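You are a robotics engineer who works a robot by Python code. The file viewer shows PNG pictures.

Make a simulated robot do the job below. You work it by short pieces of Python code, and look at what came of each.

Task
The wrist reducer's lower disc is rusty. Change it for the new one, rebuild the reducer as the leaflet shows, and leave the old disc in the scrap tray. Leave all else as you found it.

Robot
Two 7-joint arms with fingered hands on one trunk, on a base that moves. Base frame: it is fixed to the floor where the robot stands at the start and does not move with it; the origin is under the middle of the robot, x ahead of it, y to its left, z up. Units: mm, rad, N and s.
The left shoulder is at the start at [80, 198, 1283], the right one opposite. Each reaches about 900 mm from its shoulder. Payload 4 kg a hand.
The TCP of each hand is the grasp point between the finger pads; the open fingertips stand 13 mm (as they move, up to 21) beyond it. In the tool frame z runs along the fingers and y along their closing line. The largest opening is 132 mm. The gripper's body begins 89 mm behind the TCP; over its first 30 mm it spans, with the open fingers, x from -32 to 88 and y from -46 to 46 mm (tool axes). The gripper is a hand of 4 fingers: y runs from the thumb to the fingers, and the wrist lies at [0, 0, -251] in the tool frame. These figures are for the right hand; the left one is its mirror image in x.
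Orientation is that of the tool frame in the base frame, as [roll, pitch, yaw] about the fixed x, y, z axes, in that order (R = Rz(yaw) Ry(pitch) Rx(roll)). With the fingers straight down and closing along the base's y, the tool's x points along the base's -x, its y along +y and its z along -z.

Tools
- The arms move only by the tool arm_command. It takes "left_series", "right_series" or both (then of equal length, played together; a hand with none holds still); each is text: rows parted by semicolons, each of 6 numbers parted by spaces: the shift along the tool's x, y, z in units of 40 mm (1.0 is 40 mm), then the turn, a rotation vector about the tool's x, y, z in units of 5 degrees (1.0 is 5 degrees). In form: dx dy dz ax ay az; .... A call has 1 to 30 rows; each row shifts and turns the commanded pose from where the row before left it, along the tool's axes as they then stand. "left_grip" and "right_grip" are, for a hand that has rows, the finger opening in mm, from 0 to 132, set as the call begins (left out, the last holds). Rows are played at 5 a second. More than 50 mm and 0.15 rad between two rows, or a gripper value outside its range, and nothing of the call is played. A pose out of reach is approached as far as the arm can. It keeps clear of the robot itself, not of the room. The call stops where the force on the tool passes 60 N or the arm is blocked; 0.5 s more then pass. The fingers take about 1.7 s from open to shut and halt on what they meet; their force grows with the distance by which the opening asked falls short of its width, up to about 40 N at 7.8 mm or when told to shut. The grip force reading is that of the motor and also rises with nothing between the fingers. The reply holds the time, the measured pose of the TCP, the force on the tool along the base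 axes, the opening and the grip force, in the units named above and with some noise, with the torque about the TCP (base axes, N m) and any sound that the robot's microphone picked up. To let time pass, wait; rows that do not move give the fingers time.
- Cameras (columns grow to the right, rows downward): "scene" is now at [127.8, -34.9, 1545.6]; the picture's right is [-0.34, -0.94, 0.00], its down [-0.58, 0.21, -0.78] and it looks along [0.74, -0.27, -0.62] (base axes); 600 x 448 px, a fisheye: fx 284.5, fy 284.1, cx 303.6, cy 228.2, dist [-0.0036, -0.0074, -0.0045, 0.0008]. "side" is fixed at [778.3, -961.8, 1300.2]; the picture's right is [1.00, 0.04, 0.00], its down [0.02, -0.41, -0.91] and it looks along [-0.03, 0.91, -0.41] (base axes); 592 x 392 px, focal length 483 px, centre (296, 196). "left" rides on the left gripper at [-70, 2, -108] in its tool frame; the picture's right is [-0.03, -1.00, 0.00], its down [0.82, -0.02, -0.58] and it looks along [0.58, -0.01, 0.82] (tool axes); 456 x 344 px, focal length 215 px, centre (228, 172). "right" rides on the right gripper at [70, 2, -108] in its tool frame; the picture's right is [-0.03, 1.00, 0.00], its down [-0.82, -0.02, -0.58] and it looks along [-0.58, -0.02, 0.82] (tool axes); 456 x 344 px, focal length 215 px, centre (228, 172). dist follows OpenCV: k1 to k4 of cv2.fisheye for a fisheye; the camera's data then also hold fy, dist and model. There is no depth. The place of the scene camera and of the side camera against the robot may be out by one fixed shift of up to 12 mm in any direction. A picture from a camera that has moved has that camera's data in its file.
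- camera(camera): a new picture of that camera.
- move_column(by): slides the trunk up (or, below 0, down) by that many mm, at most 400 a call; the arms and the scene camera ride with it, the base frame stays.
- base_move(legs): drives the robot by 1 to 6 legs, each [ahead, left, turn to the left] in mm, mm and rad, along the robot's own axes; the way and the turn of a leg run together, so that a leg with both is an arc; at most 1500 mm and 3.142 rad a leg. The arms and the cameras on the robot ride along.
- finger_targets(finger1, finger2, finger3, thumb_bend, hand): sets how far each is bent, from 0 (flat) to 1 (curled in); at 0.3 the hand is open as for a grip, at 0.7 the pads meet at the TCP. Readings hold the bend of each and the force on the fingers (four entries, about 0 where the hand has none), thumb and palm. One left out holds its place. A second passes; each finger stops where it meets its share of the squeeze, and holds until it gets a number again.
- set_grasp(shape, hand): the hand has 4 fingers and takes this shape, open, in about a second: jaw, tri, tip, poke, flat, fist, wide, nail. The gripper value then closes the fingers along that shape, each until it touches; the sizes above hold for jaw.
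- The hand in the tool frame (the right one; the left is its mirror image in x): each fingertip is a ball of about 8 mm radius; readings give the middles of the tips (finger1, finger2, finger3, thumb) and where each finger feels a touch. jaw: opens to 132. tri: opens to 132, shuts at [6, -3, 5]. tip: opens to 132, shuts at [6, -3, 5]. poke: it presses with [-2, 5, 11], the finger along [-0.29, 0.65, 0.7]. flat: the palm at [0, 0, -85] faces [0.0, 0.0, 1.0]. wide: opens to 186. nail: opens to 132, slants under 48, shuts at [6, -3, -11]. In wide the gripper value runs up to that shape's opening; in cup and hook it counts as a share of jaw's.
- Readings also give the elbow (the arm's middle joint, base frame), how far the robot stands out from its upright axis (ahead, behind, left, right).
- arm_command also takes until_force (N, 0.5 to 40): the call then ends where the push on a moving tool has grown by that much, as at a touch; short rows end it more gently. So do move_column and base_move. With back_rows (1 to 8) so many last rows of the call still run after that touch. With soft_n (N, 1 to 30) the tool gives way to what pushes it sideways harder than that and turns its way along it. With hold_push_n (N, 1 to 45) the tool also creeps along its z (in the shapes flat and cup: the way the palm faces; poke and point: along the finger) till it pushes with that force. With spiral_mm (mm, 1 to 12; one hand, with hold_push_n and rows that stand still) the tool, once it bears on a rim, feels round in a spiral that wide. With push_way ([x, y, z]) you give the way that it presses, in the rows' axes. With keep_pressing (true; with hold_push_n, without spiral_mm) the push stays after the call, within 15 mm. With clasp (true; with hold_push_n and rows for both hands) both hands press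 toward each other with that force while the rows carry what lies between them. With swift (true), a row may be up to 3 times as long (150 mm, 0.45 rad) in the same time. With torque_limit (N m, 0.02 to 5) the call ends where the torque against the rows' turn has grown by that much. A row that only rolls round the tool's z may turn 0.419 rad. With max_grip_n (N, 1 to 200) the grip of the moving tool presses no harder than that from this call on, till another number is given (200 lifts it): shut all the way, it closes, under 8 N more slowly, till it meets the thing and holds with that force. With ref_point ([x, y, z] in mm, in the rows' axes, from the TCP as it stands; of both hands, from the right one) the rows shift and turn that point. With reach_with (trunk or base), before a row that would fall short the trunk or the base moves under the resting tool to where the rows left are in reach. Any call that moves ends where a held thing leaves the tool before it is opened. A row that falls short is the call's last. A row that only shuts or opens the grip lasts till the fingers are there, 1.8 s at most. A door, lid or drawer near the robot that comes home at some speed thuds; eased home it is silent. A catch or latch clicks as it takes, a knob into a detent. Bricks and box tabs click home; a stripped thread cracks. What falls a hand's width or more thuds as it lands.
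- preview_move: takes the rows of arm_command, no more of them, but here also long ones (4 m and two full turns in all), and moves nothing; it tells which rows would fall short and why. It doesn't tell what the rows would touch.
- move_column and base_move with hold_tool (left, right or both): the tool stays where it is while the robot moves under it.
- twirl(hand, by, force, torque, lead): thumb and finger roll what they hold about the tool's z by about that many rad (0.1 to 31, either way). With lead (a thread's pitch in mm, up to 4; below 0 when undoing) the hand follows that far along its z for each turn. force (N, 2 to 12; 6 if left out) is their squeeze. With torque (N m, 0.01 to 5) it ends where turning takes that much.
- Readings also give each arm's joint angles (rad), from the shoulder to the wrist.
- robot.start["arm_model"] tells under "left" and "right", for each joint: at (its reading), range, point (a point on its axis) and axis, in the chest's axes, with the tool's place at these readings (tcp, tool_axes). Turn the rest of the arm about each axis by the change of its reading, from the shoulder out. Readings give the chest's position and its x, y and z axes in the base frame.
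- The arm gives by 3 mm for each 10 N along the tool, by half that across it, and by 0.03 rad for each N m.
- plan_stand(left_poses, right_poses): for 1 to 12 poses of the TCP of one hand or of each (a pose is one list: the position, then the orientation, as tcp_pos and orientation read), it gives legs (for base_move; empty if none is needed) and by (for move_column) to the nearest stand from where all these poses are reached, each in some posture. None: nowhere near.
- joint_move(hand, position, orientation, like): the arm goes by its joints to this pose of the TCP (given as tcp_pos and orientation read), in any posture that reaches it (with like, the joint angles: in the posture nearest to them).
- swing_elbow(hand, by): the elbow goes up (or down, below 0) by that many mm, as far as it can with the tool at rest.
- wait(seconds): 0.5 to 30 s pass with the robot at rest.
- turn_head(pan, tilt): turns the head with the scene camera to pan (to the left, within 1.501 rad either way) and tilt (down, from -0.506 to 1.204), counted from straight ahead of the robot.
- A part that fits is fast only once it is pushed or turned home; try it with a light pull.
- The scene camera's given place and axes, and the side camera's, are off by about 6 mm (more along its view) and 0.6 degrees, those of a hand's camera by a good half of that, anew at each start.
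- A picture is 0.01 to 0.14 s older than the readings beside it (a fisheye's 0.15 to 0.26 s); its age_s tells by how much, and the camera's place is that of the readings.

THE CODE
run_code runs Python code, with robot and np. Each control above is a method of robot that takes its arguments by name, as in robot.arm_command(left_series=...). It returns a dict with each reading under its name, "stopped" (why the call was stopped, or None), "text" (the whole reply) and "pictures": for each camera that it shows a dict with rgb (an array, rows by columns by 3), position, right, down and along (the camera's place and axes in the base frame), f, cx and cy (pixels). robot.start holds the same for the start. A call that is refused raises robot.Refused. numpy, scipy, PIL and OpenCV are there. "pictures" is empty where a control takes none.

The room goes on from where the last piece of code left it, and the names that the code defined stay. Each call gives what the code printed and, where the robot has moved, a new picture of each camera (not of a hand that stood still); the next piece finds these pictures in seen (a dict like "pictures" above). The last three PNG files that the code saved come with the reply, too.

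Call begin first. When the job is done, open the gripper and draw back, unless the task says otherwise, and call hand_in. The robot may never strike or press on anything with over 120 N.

Request:
begin()

```text
The code runs in /workdir/runs/start0.
time: 0.0
left_tcp_pos: [592.0, 76.2, 954.4]
left_orientation: [-3.14, -0.002, -3.141]
left_ft_force: [0.0, 0.2, -0.4]
left_moment: [-0.02, -0.03, -0.01]
left_width: 131.9
left_finger_force: 0.1
left_shape: jaw
left_bend: [0.3, 0.3, 0.3, 0.3]
left_finger forces: [0.0, 0.1, 0.1, 0.1, 0.0, 0.0]
left_fingertips: [[-17.9, 73.3, 5.0], [19.1, 74.7, 5.3], [17.9, -74.1, 5.4], [-18.1, -74.3, 4.5]]
left_joint angles: [-0.232, 0.429, 0.728, 0.901, 1.857, 2.85, -2.623]
left_elbow: [312.1, 142.4, 1095.7]
right_tcp_pos: [399.7, -348.4, 953.3]
right_orientation: [-3.141, 0.002, 3.14]
right_ft_force: [0.1, -0.2, 0.6]
right_moment: [-0.03, 0.02, -0.01]
right_width: 131.9
right_finger_force: 0.0
right_shape: jaw
right_bend: [0.3, 0.3, 0.3, 0.3]
right_finger forces: [0.0, 0.0, 0.0, 0.0, 0.0, 0.0]
right_fingertips: [[17.7, 74.3, 5.2], [-18.2, 73.4, 4.9], [-18.2, -74.6, 5.3], [18.6, -74.3, 4.5]]
right_joint angles: [0.443, -0.627, 1.663, 1.028, 1.848, 2.861, -0.166]
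right_elbow: [137.7, -222.8, 1093.7]
trunk travel left (down, up): [-693.0, 147.0]
robot x, y, heading: [-1.6, -0.1, -0.003]
stands out: [688.0, 275.0, 279.0, 431.0]
chest position: [4.1, -0.2, 1282.4]
chest axes: [[1.0, 0.0, -0.0023], [0.0, 1.0, 0.0007], [0.0023, -0.0007, 1.0]]
head pan, tilt: [-0.346, 0.668]
at 0 s; pictures: scene, right, left, side
```

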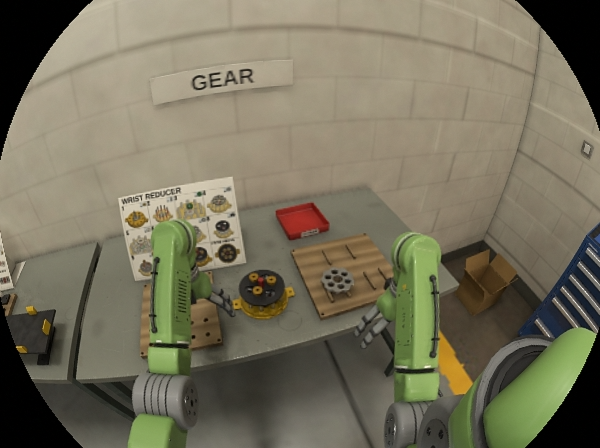

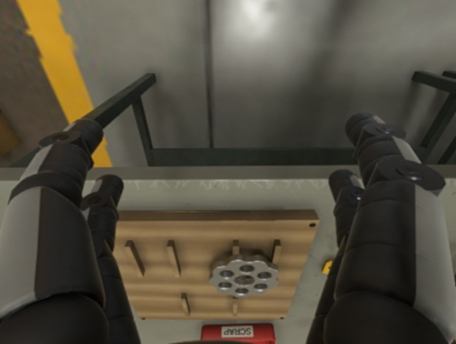

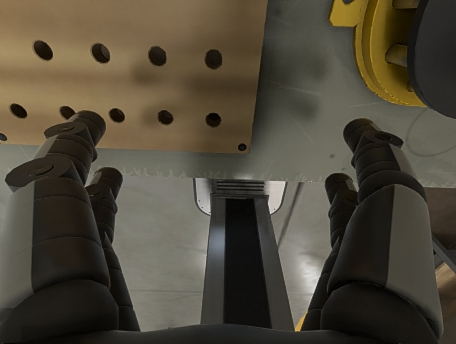

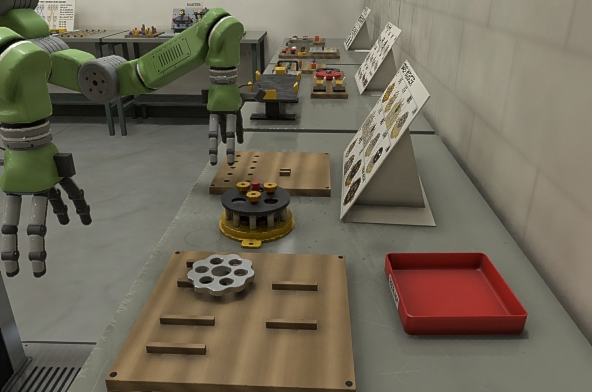

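```python
import numpy as np, cv2
from PIL import Image
print(robot.start.keys())
for k,v in robot.start['pictures'].items():
    print(k,{a:(b if a!='rgb' else b.shape) for a,b in v.items()})
print(robot.start['arm_model'])
def save(p,name,box=None,s=3):
    im=Image.fromarray(p['rgb'] if isinstance(p,dict) else p)
    if box: im=im.crop(box)
    im=im.resize((int(im.width*s),int(im.height*s)),Image.LANCZOS)
    im.save(name)
P=robot.start['pictures']
save(P['scene'],'a.png',(100,160,400,370),4)
save(P['side'],'b.png',(140,130,440,330),4)
print([m for m in dir(robot) if not m.startswith('_')])
```

```text
dict_keys(['stopped', 'text', 'time', 'left_tcp_pos', 'left_orientation', 'left_ft_force', 'left_moment', 'left_width', 'left_finger_force', 'left_shape', 'left_bend', 'left_finger forces', 'left_fingertips', 'left_joint angles', 'left_elbow', 'right_tcp_pos', 'right_orientation', 'right_ft_force', 'right_moment', 'right_width', 'right_finger_force', 'right_shape', 'right_bend', 'right_finger forces', 'right_fingertips', 'right_joint angles', 'right_elbow', 'trunk travel left (down, up)', 'robot x, y, heading', 'stands out', 'chest position', 'chest axes', 'head pan, tilt', 'pictures', 'arm_model'])
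scene {'position': array([ 127.8,  -34.9, 1545.6]), 'right': array([-3.383e-01, -9.410e-01,  1.000e-04]), 'down': array([-0.5848,  0.2102, -0.7835]), 'along': array([ 0.7372, -0.2652, -0.6214]), 'f': 284.5, 'cx': 303.6, 'cy': 228.2, 'fy': 284.1, 'dist': array([-0.0036, -0.0074, -0.0045,  0.0008]), 'model': 'fisheye', 'age_s': 0.242, 'rgb': (448, 600, 3)}
right {'position': array([ 329.9, -347.1, 1060.7]), 'right': array([ 0.0268,  0.9997, -0.0025]), 'down': array([ 0.8145, -0.0204,  0.5797]), 'along': array([ 0.5795, -0.0176, -0.8148]), 'f': 215.3, 'cx': 228.0, 'cy': 172.0, 'age_s': 0.048, 'rgb': (344, 456, 3)}
left {'position': array([ 663.9,   78.5, 1063.7]), 'right': array([ 2.510e-02, -9.997e-01, -1.000e-04]), 'down': array([-0.8155, -0.0205,  0.5783]), 'along': array([-0.578 , -0.0144, -0.8158]), 'f': 215.3, 'cx': 228.0, 'cy': 172.0, 'age_s': 0.045, 'rgb': (344, 456, 3)}
side {'position': array([ 778.3, -961.8, 1300.2]), 'right': array([0.9993, 0.0372, 0.    ]), 'down': array([ 0.0153, -0.4116, -0.9112]), 'along': array([-0.0339,  0.9106, -0.4119]), 'f': 482.9, 'cx': 296.0, 'cy': 196.0, 'age_s': 0.102, 'rgb': (392, 592, 3)}
{'left': {'at': [-0.23283, 0.429, 0.72867, 0.90146, 1.85651, 2.84942, -2.62271], 'range': [[-1.8675, 1.8675], [-1.15192, 2.16421], [-0.45379, 1.65806], [0.03491, 2.56563], [-2.86234, 2.86234], [-2.86234, 2.86234], [-3.00197, 3.00197]], 'point': [[76.8, 198.5, 100.2], [77.1, 198.4, 0.2], [145.4, 182.2, -152.4], [309.2, 143.3, -186.4], [409.5, 119.5, -172.2], [587.6, 77.3, -74.4], [587.8, 77.3, -144.4]], 'axis': [[-0.0023, 0.0007, 1.0], [-0.2307, -0.973, 0.0001], [-0.2307, -0.973, 0.0001], [-0.2307, -0.973, 0.0001], [-0.8582, 0.2035, -0.4712], [-0.7538, 0.4297, 0.4971], [-0.0037, 0.0007, 1.0]], 'slides': [False, False, False, False, False, False, False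], 'tcp': [588.5, 77.1, -325.8], 'tool_axes': [[-1.0, 0.0, -0.0037], [0.0, 1.0, -0.0007], [0.0037, -0.0007, -1.0]]}, 'right': {'at': [0.44262, -0.62622, 1.66365, 1.02817, 1.84761, 2.86025, -0.16616], 'range': [[-1.8675, 1.8675], [-1.15192, 2.16421], [-0.45379, 1.65806], [0.03491, 2.56563], [-2.86234, 2.86234], [-2.86234, 2.86234], [-3.00197, 3.00197]], 'point': [[76.8, -196.6, 100.5], [77.1, -196.7, 0.4], [-11.6, -154.6, -135.8], [135.8, -224.4, -189.8], [228.9, -268.5, -174.9], [393.6, -346.7, -76.0], [394.1, -346.8, -146.0]], 'axis': [[0.0023, -0.0007, -1.0], [-0.4283, -0.9036, -0.0004], [-0.4283, -0.9036, -0.0004], [-0.4283, -0.9036, -0.0004], [0.7942, -0.3766, 0.4769], [0.8577, -0.1444, -0.4935], [0.0074, -0.0021, -1.0]], 'slides': [False, False, False, False, False, False, False], 'tcp': [395.5, -347.2, -327.3], 'tool_axes': [[-1.0, 0.0002, -0.0074], [0.0002, 1.0, -0.0021], [0.0074, -0.0021, -1.0]]}}
['Refused', 'start']
at 0 s; pictures: a.png, b.png
```

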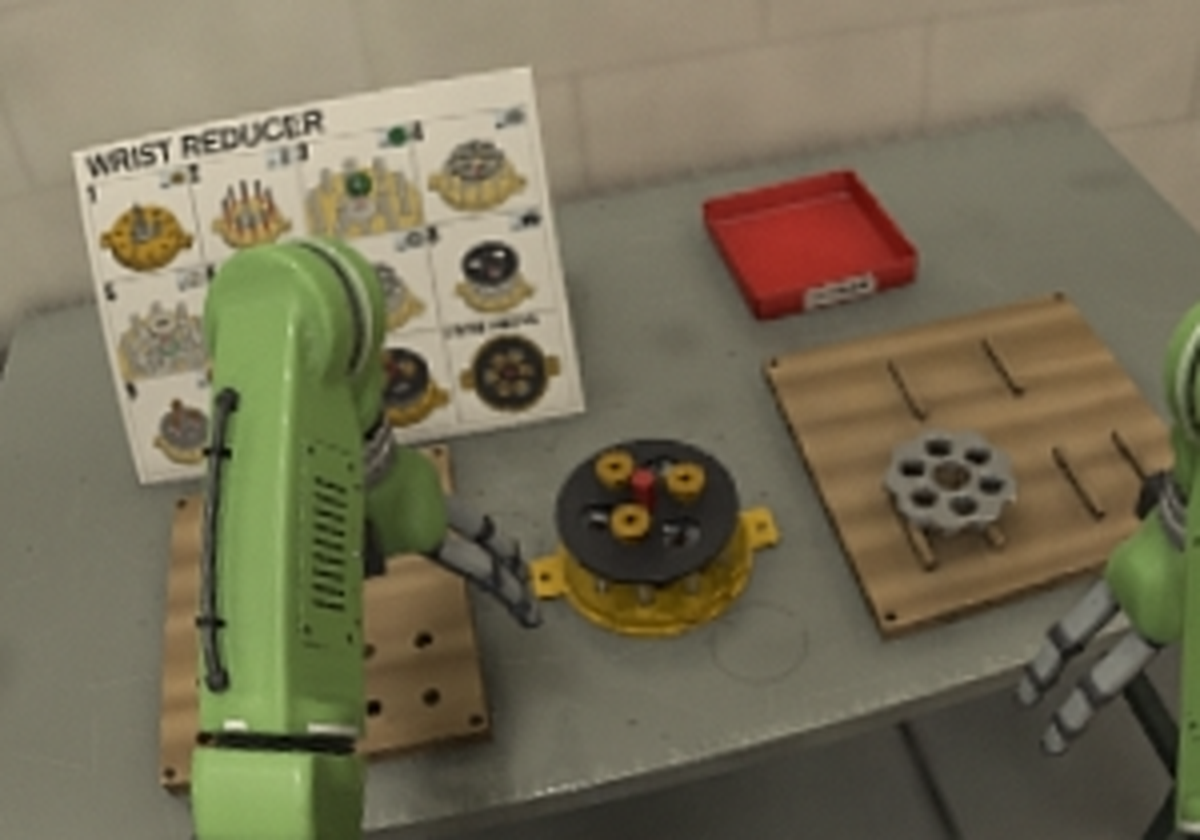

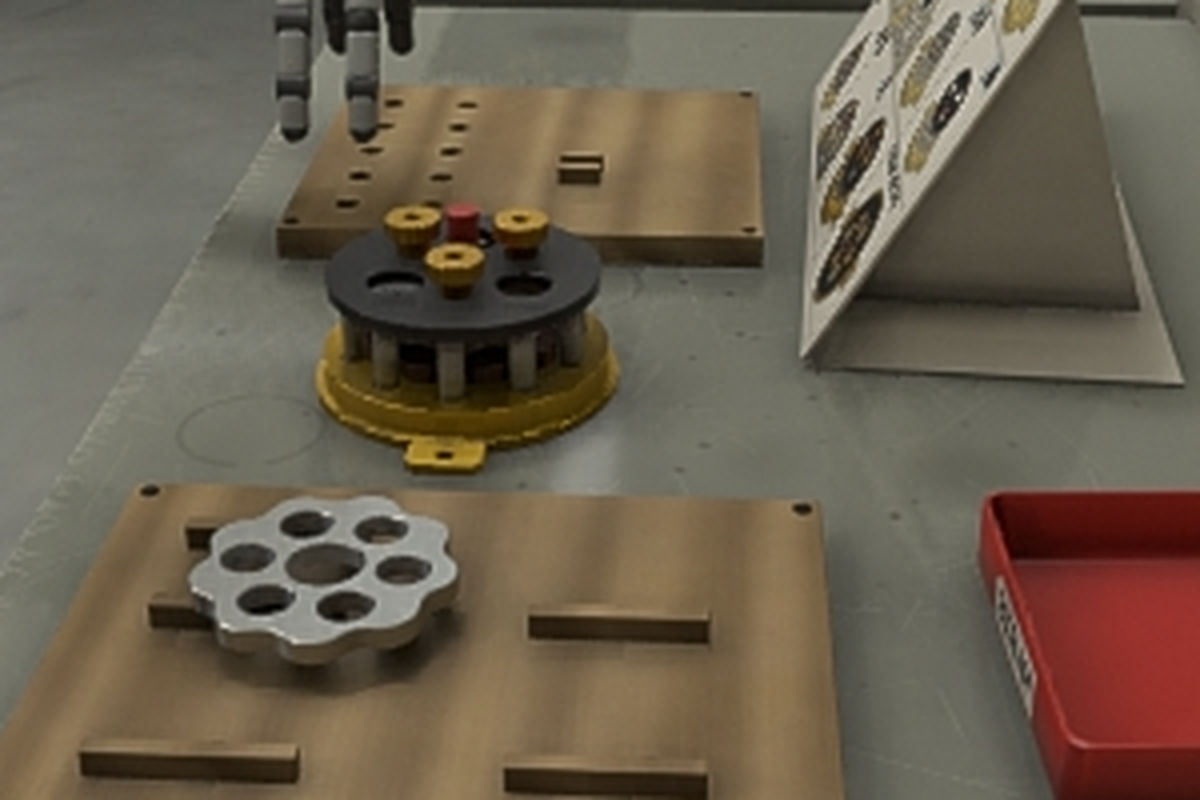

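```python
from scipy.spatial.transform import Rotation as Rot
def ray(p,u,v):
    if p.get('model')=='fisheye':
        K=np.array([[p['f'],0,p['cx']],[0,p['fy'],p['cy']],[0,0,1]])
        x,y=cv2.fisheye.undistortPoints(np.array([[[u,v]]],float),K,np.array(p['dist'],float))[0,0]
    else:
        x=(u-p['cx'])/p['f']; y=(v-p['cy'])/p['f']
    d=x*np.array(p['right'])+y*np.array(p['down'])+np.array(p['along'])
    return np.array(p['position'],float),d/np.linalg.norm(d)
def proj(p,X):
    X=np.atleast_2d(np.array(X,float))-p['position']
    c=np.stack([X@p['right'],X@p['down'],X@p['along']],1)
    if p.get('model')=='fisheye':
        K=np.array([[p['f'],0,p['cx']],[0,p['fy'],p['cy']],[0,0,1]])
        return cv2.fisheye.projectPoints(c[None],np.zeros(3),np.zeros(3),K,np.array(p['dist'],float))[0][0]
    return np.stack([p['cx']+p['f']*c[:,0]/c[:,2],p['cy']+p['f']*c[:,1]/c[:,2]],1)
def onz(p,u,v,z):
    o,d=ray(p,u,v); return o+d*(z-o[2])/d[2]
def tri(obs):
    A=np.zeros((3,3));b=np.zeros(3);L=[]
    for p,u,v in obs:
        o,d=ray(p,u,v);M=np.eye(3)-np.outer(d,d);A+=M;b+=M@o;L.append((o,M))
    X=np.linalg.solve(A,b)
    return X,[round(float(np.linalg.norm(M@(X-o))),1) for o,M in L]
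np.set_printoptions(precision=2,suppress=True,linewidth=150)
S=P['scene'];D=P['side']
def a(x,y): return (S,100+x/4,160+y/4)
def b(x,y): return (D,140+x/4,130+y/4)
print('red top',tri([a(643,475),b(461,208)]))
print('new disc',tri([a(951,474),b(324,564)]))
print('tab',tri([a(762,526),b(444,455)]))
print('board corner near',tri([a(889,616),b(149,491)]))
print('board corner far',tri([a(772,363),b(802,509)]))
print('leaflet BR',tri([a(584,411),b(803,357)]))
print('leaflet TR',tri([a(531,68),(D,430,95)]))
print('leaflet TL',tri([a(73,152),(D,405,60)]))
print('left board corner',tri([a(476,720),b(291,220)]))
print('tray',tri([a(757,290),(D,406,316)]),tri([a(703,205),(D,386,254)]),tri([a(853,172),(D,484,253)]))
```

```text
red top (array([ 668.08, -100.83,  940.11]), [1.2, 1.2])
new disc (array([ 638.75, -331.26,  885.59]), [0.5, 0.5])
tab (array([ 666.38, -185.82,  851.04]), [0.6, 0.6])
board corner near (array([ 545.32, -242.77,  863.57]), [1.3, 1.3])
board corner far (array([ 828.5 , -247.74,  863.63]), [0.6, 0.6])
leaflet BR (array([837.43, -78.55, 850.56]), [0.6, 0.6])
leaflet TR (array([ 985.62,  -92.06, 1108.78]), [0.3, 0.3])
leaflet TL (array([1012.08,  322.66, 1110.3 ]), [3.1, 3.1])
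left board corner (array([549.31,  57.1 , 865.06]), [1.6, 1.6])
tray (array([ 958.04, -290.22,  803.52]), [30.1, 30.1]) (array([ 932.52, -243.2 ,  914.58]), [49.4, 49.4]) (array([1004.84, -383.76,  943.19]), [16.5, 16.5])
at 0 s; pictures: none, as the robot has not moved
```

```python
ST=dict(robot.start)
def upd(r):
    global ST
    for k,v in r.items():
        if k!='pictures': ST[k]=v
    return r
def Rm(o): return Rot.from_euler('xyz',o).as_matrix()
def pose(h): return np.array(ST[h+'_tcp_pos'],float),Rm(ST[h+'_orientation'])
def Rdown(yaw_deg=0):
    return Rot.from_euler('z',yaw_deg,degrees=True).as_matrix()@np.diag([-1.,1,-1])
def eul(R): return list(map(float,Rot.from_matrix(R).as_euler('xyz')))
def rows_to(p0,R0,p1,R1,step=30,astep=0.12,n=None):
    rv=Rot.from_matrix(R0.T@R1).as_rotvec()
    if n is None: n=int(max(1,np.ceil(np.linalg.norm(p1-p0)/step),np.ceil(np.linalg.norm(rv)/astep)))
    out=[];R=R0.copy();dR=Rot.from_rotvec(rv/n).as_matrix()
    for i in range(n):
        d=R.T@((p1-p0)/n)
        out.append(np.r_[d/40,np.degrees(rv/n)/5]); R=R@dR
    return out
def fmt(rows): return '; '.join(' '.join('%.5f'%x for x in r) for r in rows)
def rep(h,r=None):
    p,R=pose(h)
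    print(h,'p',p,'eul',np.degrees(ST[h+'_orientation']),'F',ST[h+'_ft_force'],'M',ST[h+'_moment'],'w',ST[h+'_width'],'gf',ST[h+'_finger_force'],'stop',(r or {}).get('stopped'), 't',ST['time'])
def cmd(h,rows,grip=None,**kw):
    a={h+'_series':fmt(rows)}
    if grip is not None: a[h+'_grip']=grip
    return upd(robot.arm_command(**a,**kw))
def goto(h,p1,R1=None,grip=None,step=30,astep=0.12,quiet=False,pad=0,**kw):
    p0,R0=pose(h)
    if R1 is None: R1=R0
    rows=rows_to(p0,R0,np.array(p1,float),R1,step,astep)+[np.zeros(6)]*pad
    while rows:
        r=cmd(h,rows[:30],grip,**kw); rows=rows[30:]
        if r['stopped']: break
    if not quiet: rep(h,r)
    return r
def prev(h,p1,R1):
    p0,R0=pose(h)
    rows=rows_to(p0,R0,np.array(p1,float),R1,n=8)
    print(robot.preview_move(**{h+'_series':fmt(rows)})['text'])
def cam(c):
    r=robot.camera(camera=c); upd(r); return r['pictures'][c]
def Ry(d): return Rot.from_euler('y',d,degrees=True).as_matrix()
def Rx(d): return Rot.from_euler('x',d,degrees=True).as_matrix()
def Rz(d): return Rot.from_euler('z',d,degrees=True).as_matrix()
R1=Ry(-80)@Rdown()
print(R1)
prev('left',[790,120,1060],R1)
```

```text
[[-0.17  0.    0.98]
 [ 0.    1.    0.  ]
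 [-0.98  0.   -0.17]]
every row is in reach
left fingertips at the last pose, as now bent (base frame): [[798.0, 194.0, 1079.0], [791.0, 194.0, 1043.0], [791.0, 46.0, 1043.0], [797.0, 46.0, 1078.0]]
at 0 s; pictures: scene, side
```

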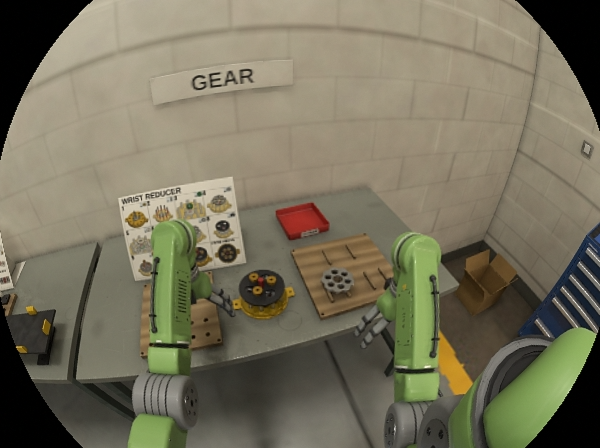

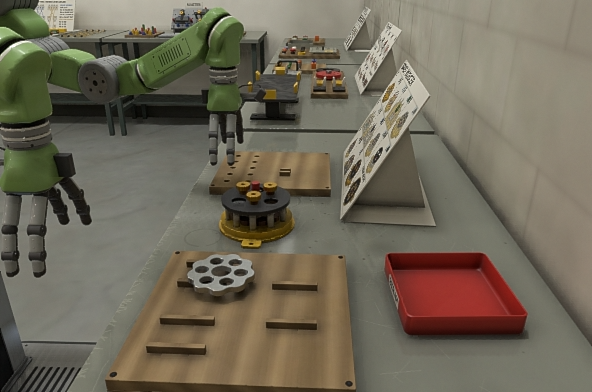

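```python
goto('left',[620,90,1010])
r=goto('left',[800,120,1060],Ry(-85)@Rdown())
p=cam('left'); save(p,'a.png',None,3)
```

```text
left p [ 619.4   88.2 1009.1] eul [ 179.97   -0.11 -179.97] F [-0.5, 0.1, 0.1] M [-0.03, 0.01, -0.01] w 131.9 gf 0.0 stop None t 1.7
left p [ 799.5  123.6 1062.8] eul [179.22  85.2  179.56] F [-0.3, 0.3, 0.3] M [0.01, -0.02, 0.0] w 131.9 gf 0.1 stop None t 4.8
at 5 s; pictures: scene, left, side, a.png
```

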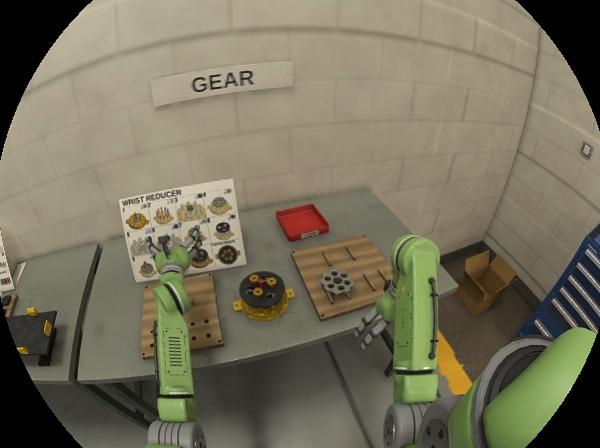

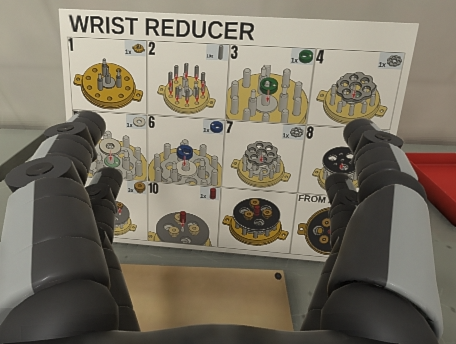

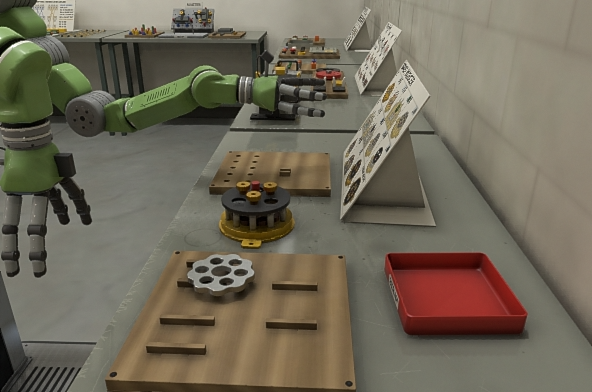

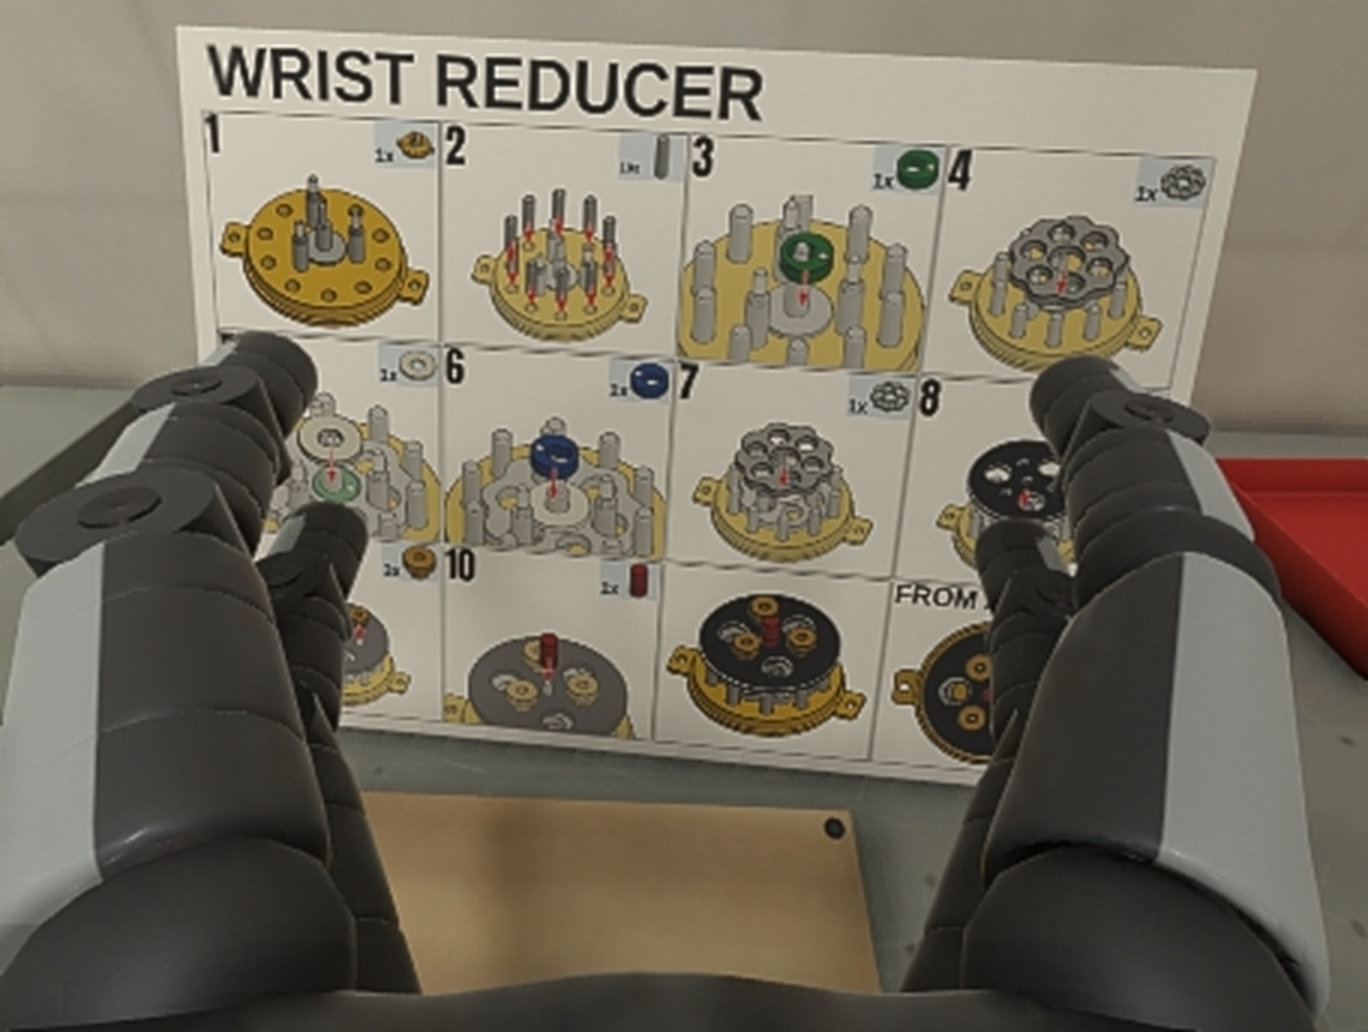

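```python
upd(robot.set_grasp(shape='wide',hand='left'))
CAM={'left':np.array([-70,2,-108.]),'right':np.array([70,2,-108.])}
BR=np.array([837.4,-78.5,850.6]);TR=np.array([985.6,-92,1108.8]);TL=np.array([1012,322.7,1110.3])
ex=(TR-TL);ex/=np.linalg.norm(ex);ey=BR-TR;ey/=np.linalg.norm(ey);nn=np.cross(ey,ex);print(ex,ey,nn,np.linalg.norm(TR-TL),np.linalg.norm(BR-TR))
def look_leaf(u,v,d):
    X=TL+ex*u+ey*v
    R=Rz(-3.6)@Ry(-88)@Rdown()
    al=R@np.array([.58,-.01,.82])
    c=X-al*d
    t=c-R@CAM['left']
    tips=[t+R@np.array([x,y,0]) for x in(-35,35) for y in (-110,110)]
    print('clear',min((q-TL)@nn for q in tips), t)
    goto('left',t,R)
    return cam('left')
L1=look_leaf(270,130,185); save(L1,'a.png',(60,0,400,280),4)
L2=look_leaf(140,130,185); save(L2,'b.png',(60,0,400,280),4)
```

```text
[-0.06 -1.   -0.  ] [-0.5   0.05 -0.87] [-0.86  0.05  0.5 ] 415.54217595810894 298.014647291035
clear 39.55244527065749 [ 887.9    61.65 1035.5 ]
left p [ 889.4   60.3 1034.1] eul [-177.85   88.01  178.53] F [-0.1, -0.6, 0.0] M [0.04, -0.02, -0.04] w 185.9 gf 0.0 stop None t 7.1
clear 39.552445270657444 [ 896.16  191.38 1035.96]
left p [ 895.2  191.7 1034.1] eul [-178.13   87.95  178.13] F [-1.1, 0.6, -0.5] M [-0.01, -0.04, 0.01] w 185.9 gf 0.0 stop None t 8.7
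at 9 s; pictures: scene, left, side, a.png, b.png
```

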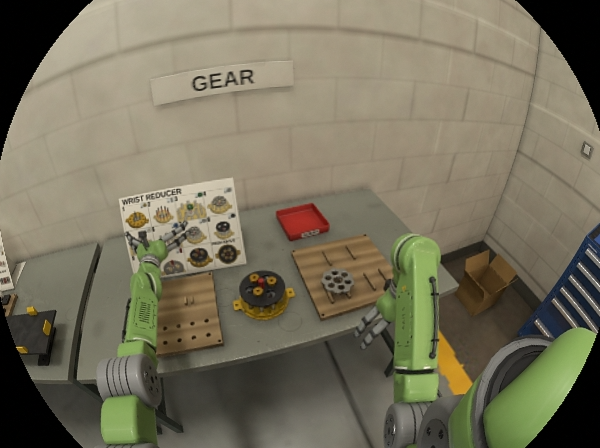

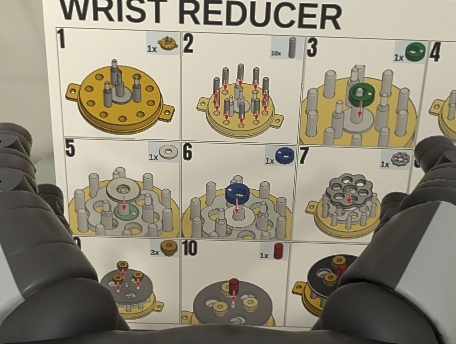

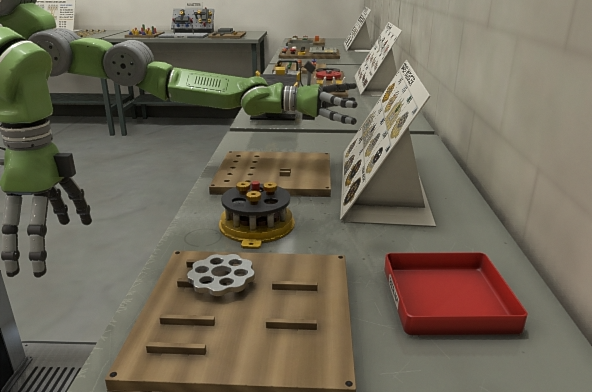

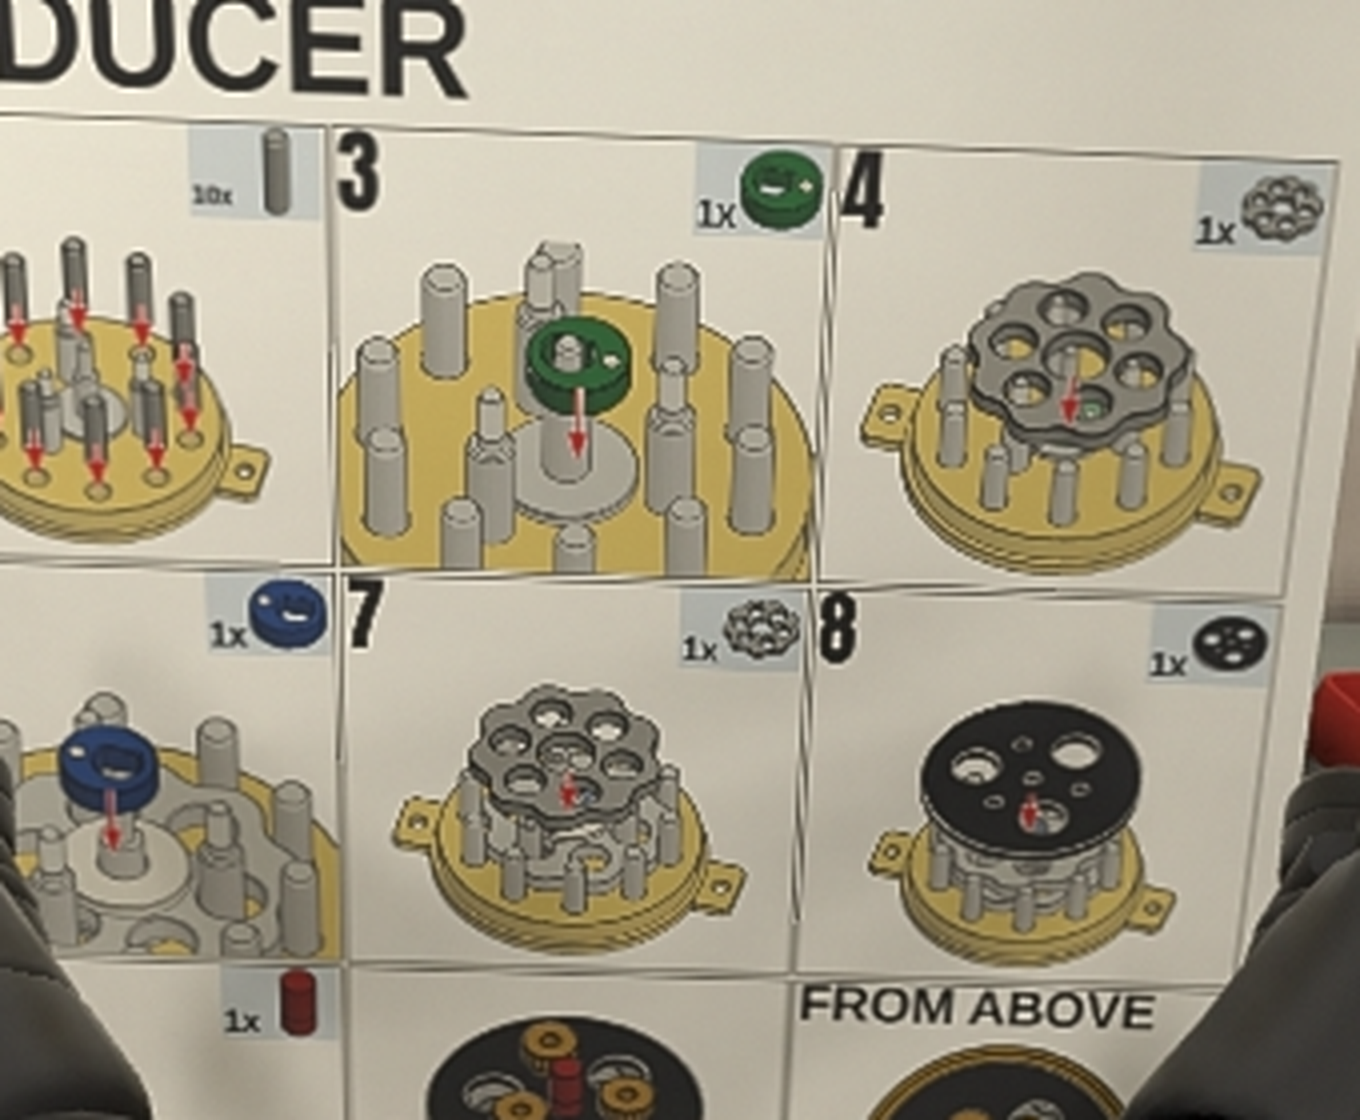

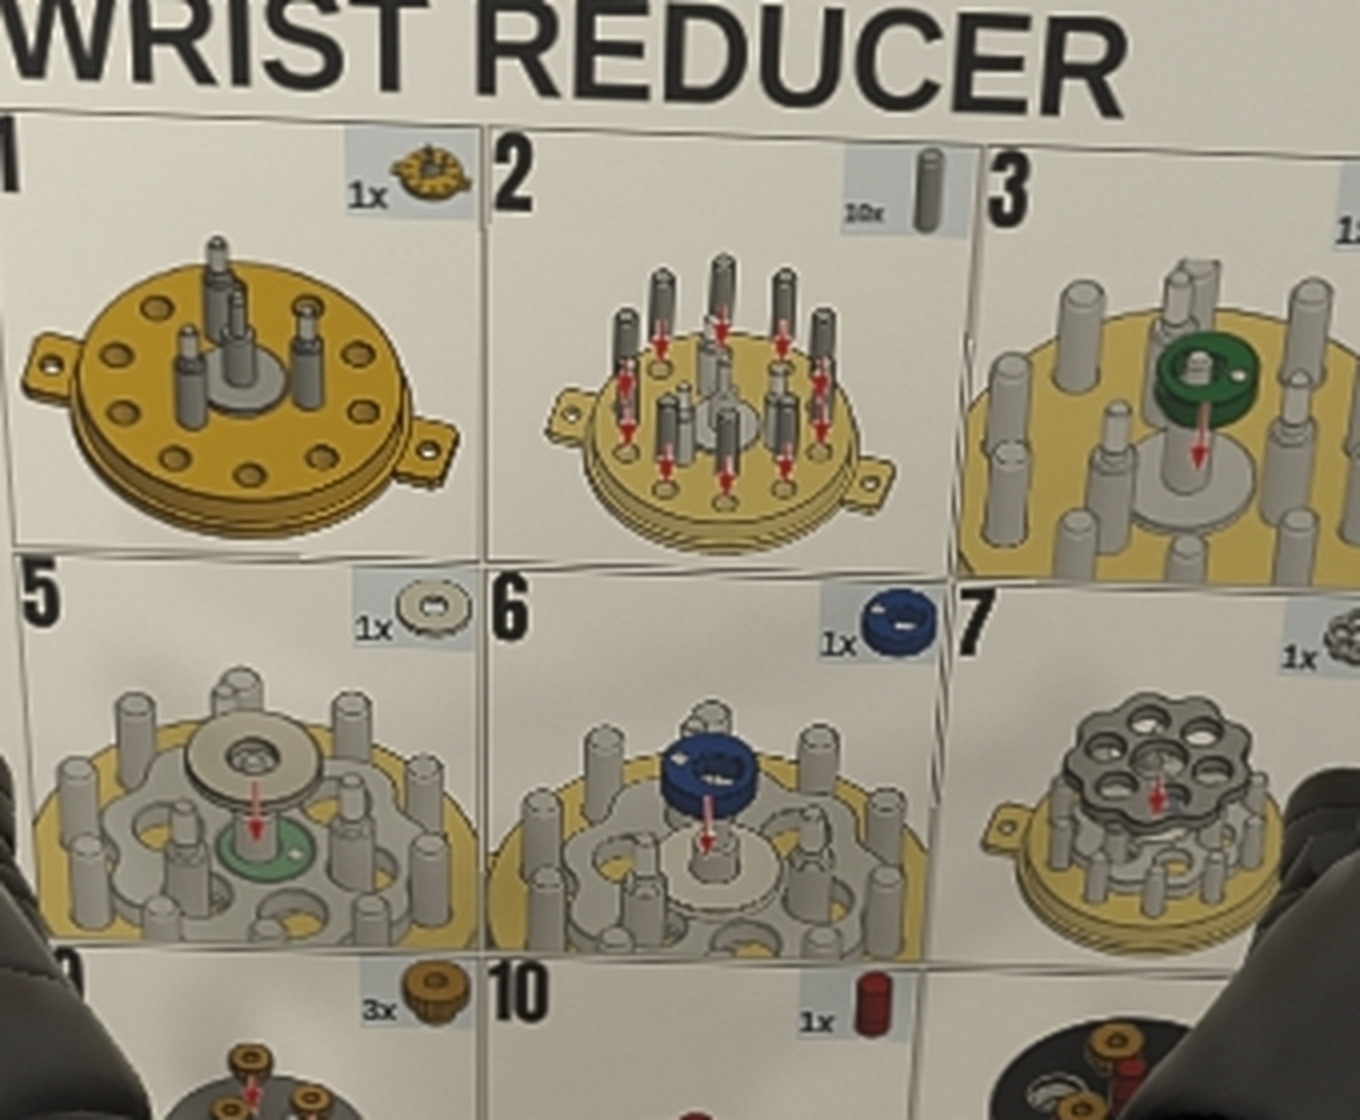

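```python
def look_leaf(u,v,d,pit=-88):
    X=TL+ex*u+ey*v
    R=Rz(-3.6)@Ry(pit)@Rdown()
    al=R@np.array([.58,-.01,.82])
    c=X-al*d
    t=c-R@CAM['left']
    tips=[t+R@np.array([x,y,0]) for x in(-35,35) for y in (-110,110)]
    print('clear',min((q-TL)@nn for q in tips), t)
    goto('left',t,R)
    return cam('left')
goto('left',[850,190,1020])
L3=look_leaf(130,225,180,-82); save(L3,'a.png',(60,40,400,280),4)
L4=look_leaf(300,225,180,-82); save(L4,'b.png',(60,40,400,280),4)
```

```text
left p [ 848.3  191.3 1021.2] eul [-178.19   87.89  177.96] F [0.9, -0.4, 0.1] M [-0.01, -0.01, 0.0] w 185.9 gf 0.0 stop None t 9.6
clear 36.37690620088483 [857.48 205.12 954.47]
left p [857.1 202.1 956.2] eul [-179.85   82.28  176.41] F [-0.6, -0.5, 0.0] M [0.02, 0.0, -0.05] w 185.9 gf 0.0 stop None t 10.7
clear 36.376906200884804 [846.68  35.46 953.85]
left p [848.4  38.1 954.1] eul [179.16  81.7  175.38] F [0.2, -0.2, -0.4] M [0.01, -0.05, 0.02] w 185.9 gf 0.1 stop None t 12.5
at 13 s; pictures: scene, left, side, a.png, b.png
```

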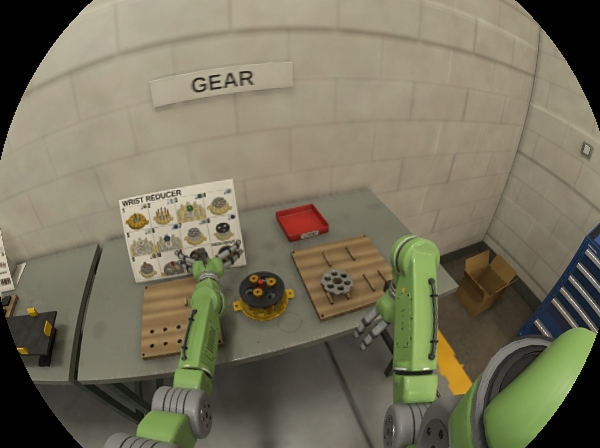

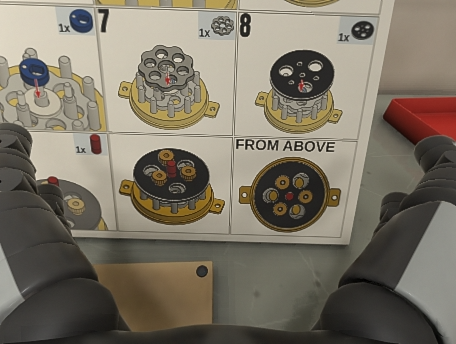

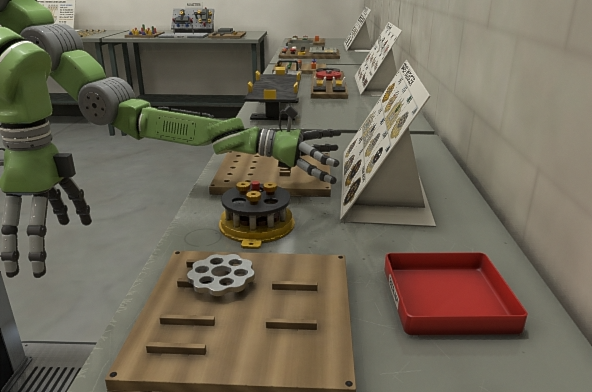

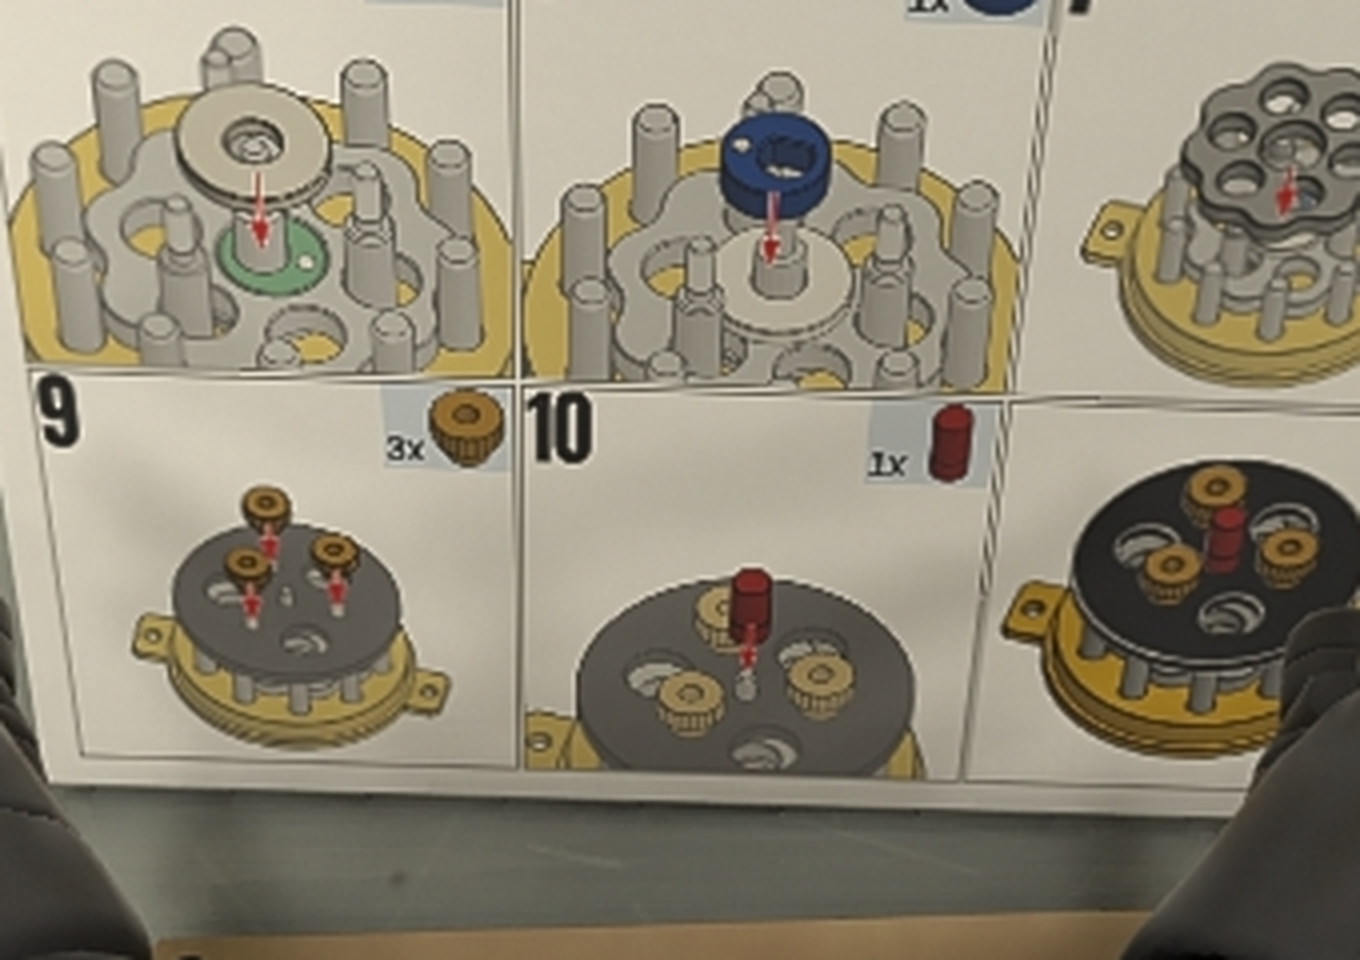

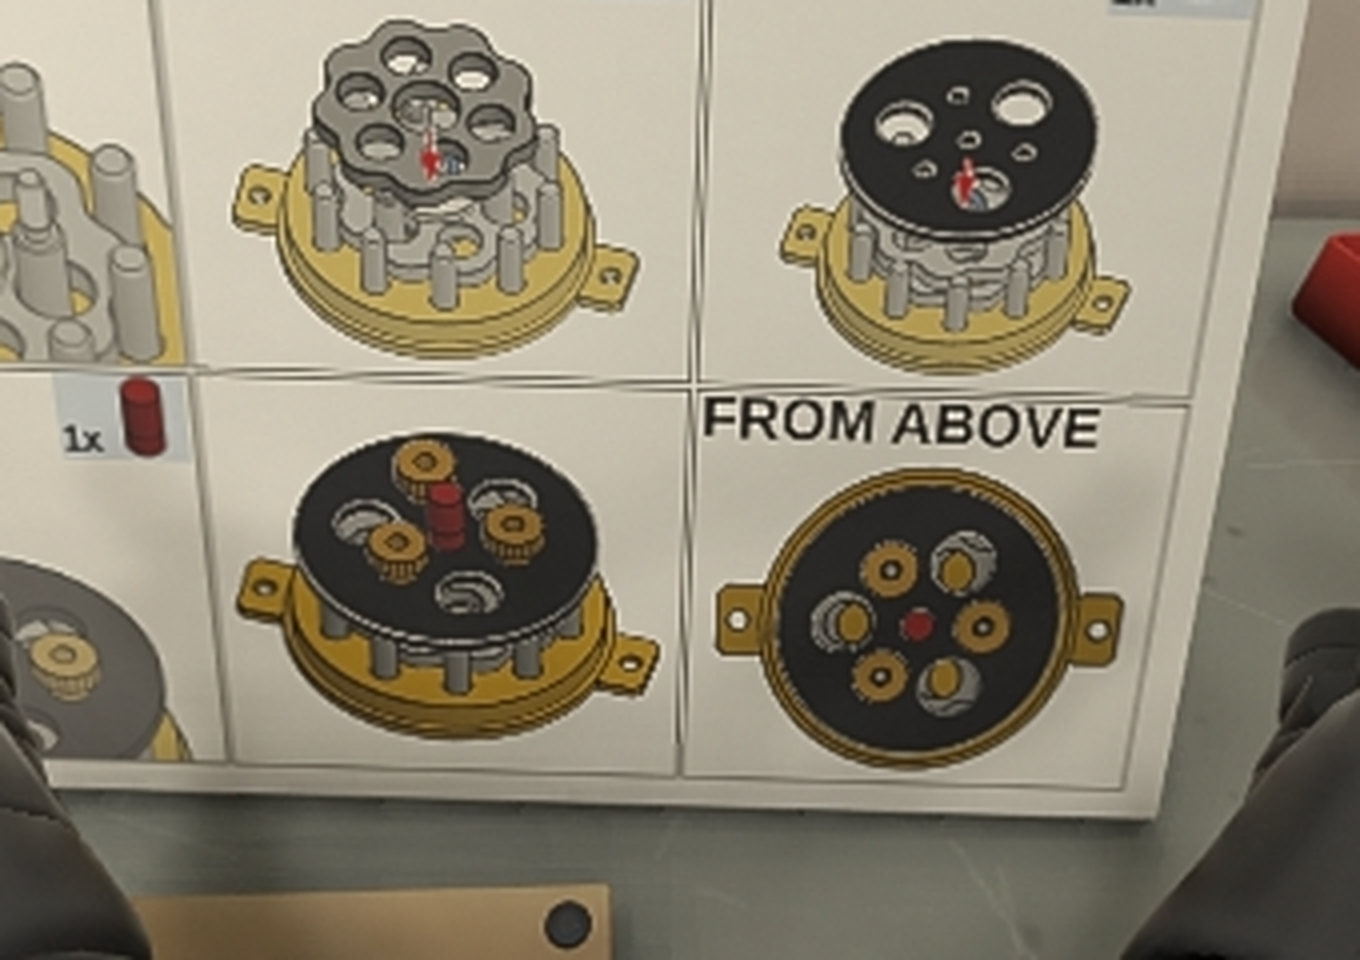

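```python
goto('left',[720,120,1060])
upd(robot.set_grasp(shape='jaw',hand='left'))
goto('left',[560,200,1030],Rdown())
S=cam('scene');D=cam('side')
for uv in [(386,254),(484,253),(527,316),(406,316)]: print('tray',onz(D,*uv,875))
for uv in [(108,380),(165,270),(200,172)]: print('edge',onz(D,*uv,845))
print(ST['stands out'])
ps=[[668,-100,890]+eul(Rdown(y)) for y in (0,60,-60,90)]+[[640,-331,890]+eul(Rdown(0)),[750,-440,890]+eul(Rdown(0)),[700,130,880]+eul(Rdown(30))]
print(robot.plan_stand(right_poses=ps)['text'])
print(robot.plan_stand(right_poses=ps+[[960,-340,890]+eul(Rdown(0))])['text'])
```

```text
left p [ 720.5  118.5 1059.3] eul [178.93  81.59 175.61] F [0.0, 0.4, 1.0] M [0.02, 0.05, -0.01] w 185.9 gf 0.0 stop None t 14.4
left p [ 561.2  202.5 1030.5] eul [-179.74    0.17  179.62] F [1.1, -0.2, 0.1] M [-0.02, -0.03, -0.01] w 131.7 gf 0.1 stop None t 18.1
tray [ 904.05 -253.79  875.  ]
tray [1070.48 -244.34  875.  ]
tray [1076.67 -411.52  875.  ]
tray [ 909.88 -417.73  875.  ]
edge [ 528.17 -518.48  845.  ]
edge [ 528.52 -270.64  845.  ]
edge [488.6  185.05 845.  ]
[655.0, 275.0, 286.0, 431.0]
legs: [[300.0, 0.0, 0.0]]
by: 0.0
legs: [[450.0, 75.0, 0.0]]
by: 0.0
at 18 s; pictures: scene, left, side
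```

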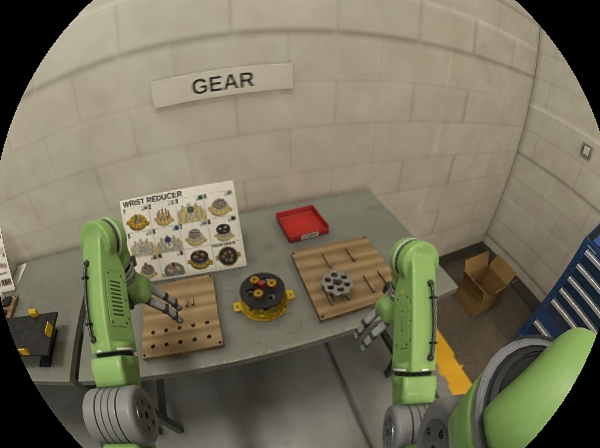

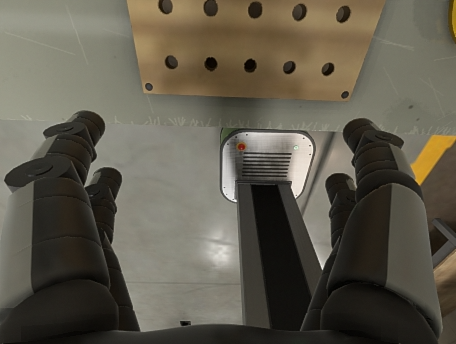

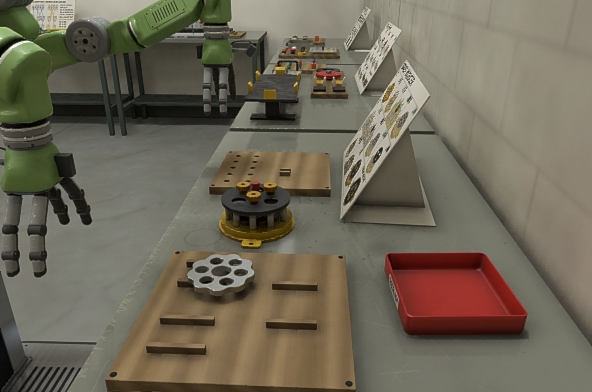

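```python
goto('left',[450,250,1030],Rdown())
goto('right',[400,-300,1030],Rdown())
r=upd(robot.base_move(legs=[[200,0,0]]));print(r['text'])
r=upd(robot.turn_head(pan=-0.2,tilt=0.95))
```

```text
left p [ 521.7  219.6 1028.9] eul [-179.79    0.17  179.62] F [-0.3, -0.2, -0.8] M [-0.02, -0.01, 0.01] w 131.7 gf 0.2 stop None t 19.2
right p [ 399.8 -337.7  967.8] eul [-179.74    0.4  -179.97] F [-0.7, -0.6, 0.7] M [-0.01, -0.01, -0.02] w 131.9 gf 0.1 stop None t 20.4
time: 22.6
left_tcp_pos: [725.5, 218.3, 1026.8]
left_orientation: [-3.137, 0.0, 3.133]
left_ft_force: [-0.5, 0.3, -0.1]
left_moment: [-0.01, 0.0, 0.03]
left_width: 131.7
left_finger_force: 0.0
left_shape: jaw
left_bend: [0.3, 0.3, 0.3, 0.26]
left_finger forces: [0.1, 0.0, 0.0, 0.0, 0.0, 0.1]
left_fingertips: [[-18.4, 73.9, 5.6], [17.8, 73.9, 5.1], [17.7, -74.2, 5.5], [-18.1, -73.9, 5.3]]
left_joint angles: [0.051, -0.08, 1.681, 0.452, 1.887, 2.822, -2.885]
left_elbow: [435.6, 204.4, 1169.1]
right_tcp_pos: [602.1, -338.8, 965.8]
right_orientation: [-3.137, 0.005, -3.141]
right_ft_force: [-0.2, -0.5, -0.8]
right_moment: [0.01, -0.01, -0.01]
right_width: 131.9
right_finger_force: 0.0
right_shape: jaw
right_bend: [0.3, 0.3, 0.3, 0.3]
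right_finger forces: [0.0, 0.0, 0.0, 0.1, 0.0, 0.0]
right_fingertips: [[17.7, 74.3, 5.2], [-18.2, 73.4, 4.9], [-18.2, -74.6, 5.3], [18.6, -74.3, 4.5]]
right_joint angles: [0.417, -0.642, 1.655, 1.061, 1.841, 2.868, -0.147]
right_elbow: [336.2, -219.9, 1104.6]
trunk travel left (down, up): [-706.0, 134.0]
robot x, y, heading: [197.5, -0.9, 0.0]
stands out: [619.0, 275.0, 302.0, 422.0]
chest position: [204.7, -0.9, 1296.0]
chest axes: [[1.0, 0.0, -0.0036], [0.0, 1.0, 0.0003], [0.0036, -0.0003, 1.0]]
head pan, tilt: [-0.346, 0.668]
at 24 s; pictures: scene, right, left, side
```

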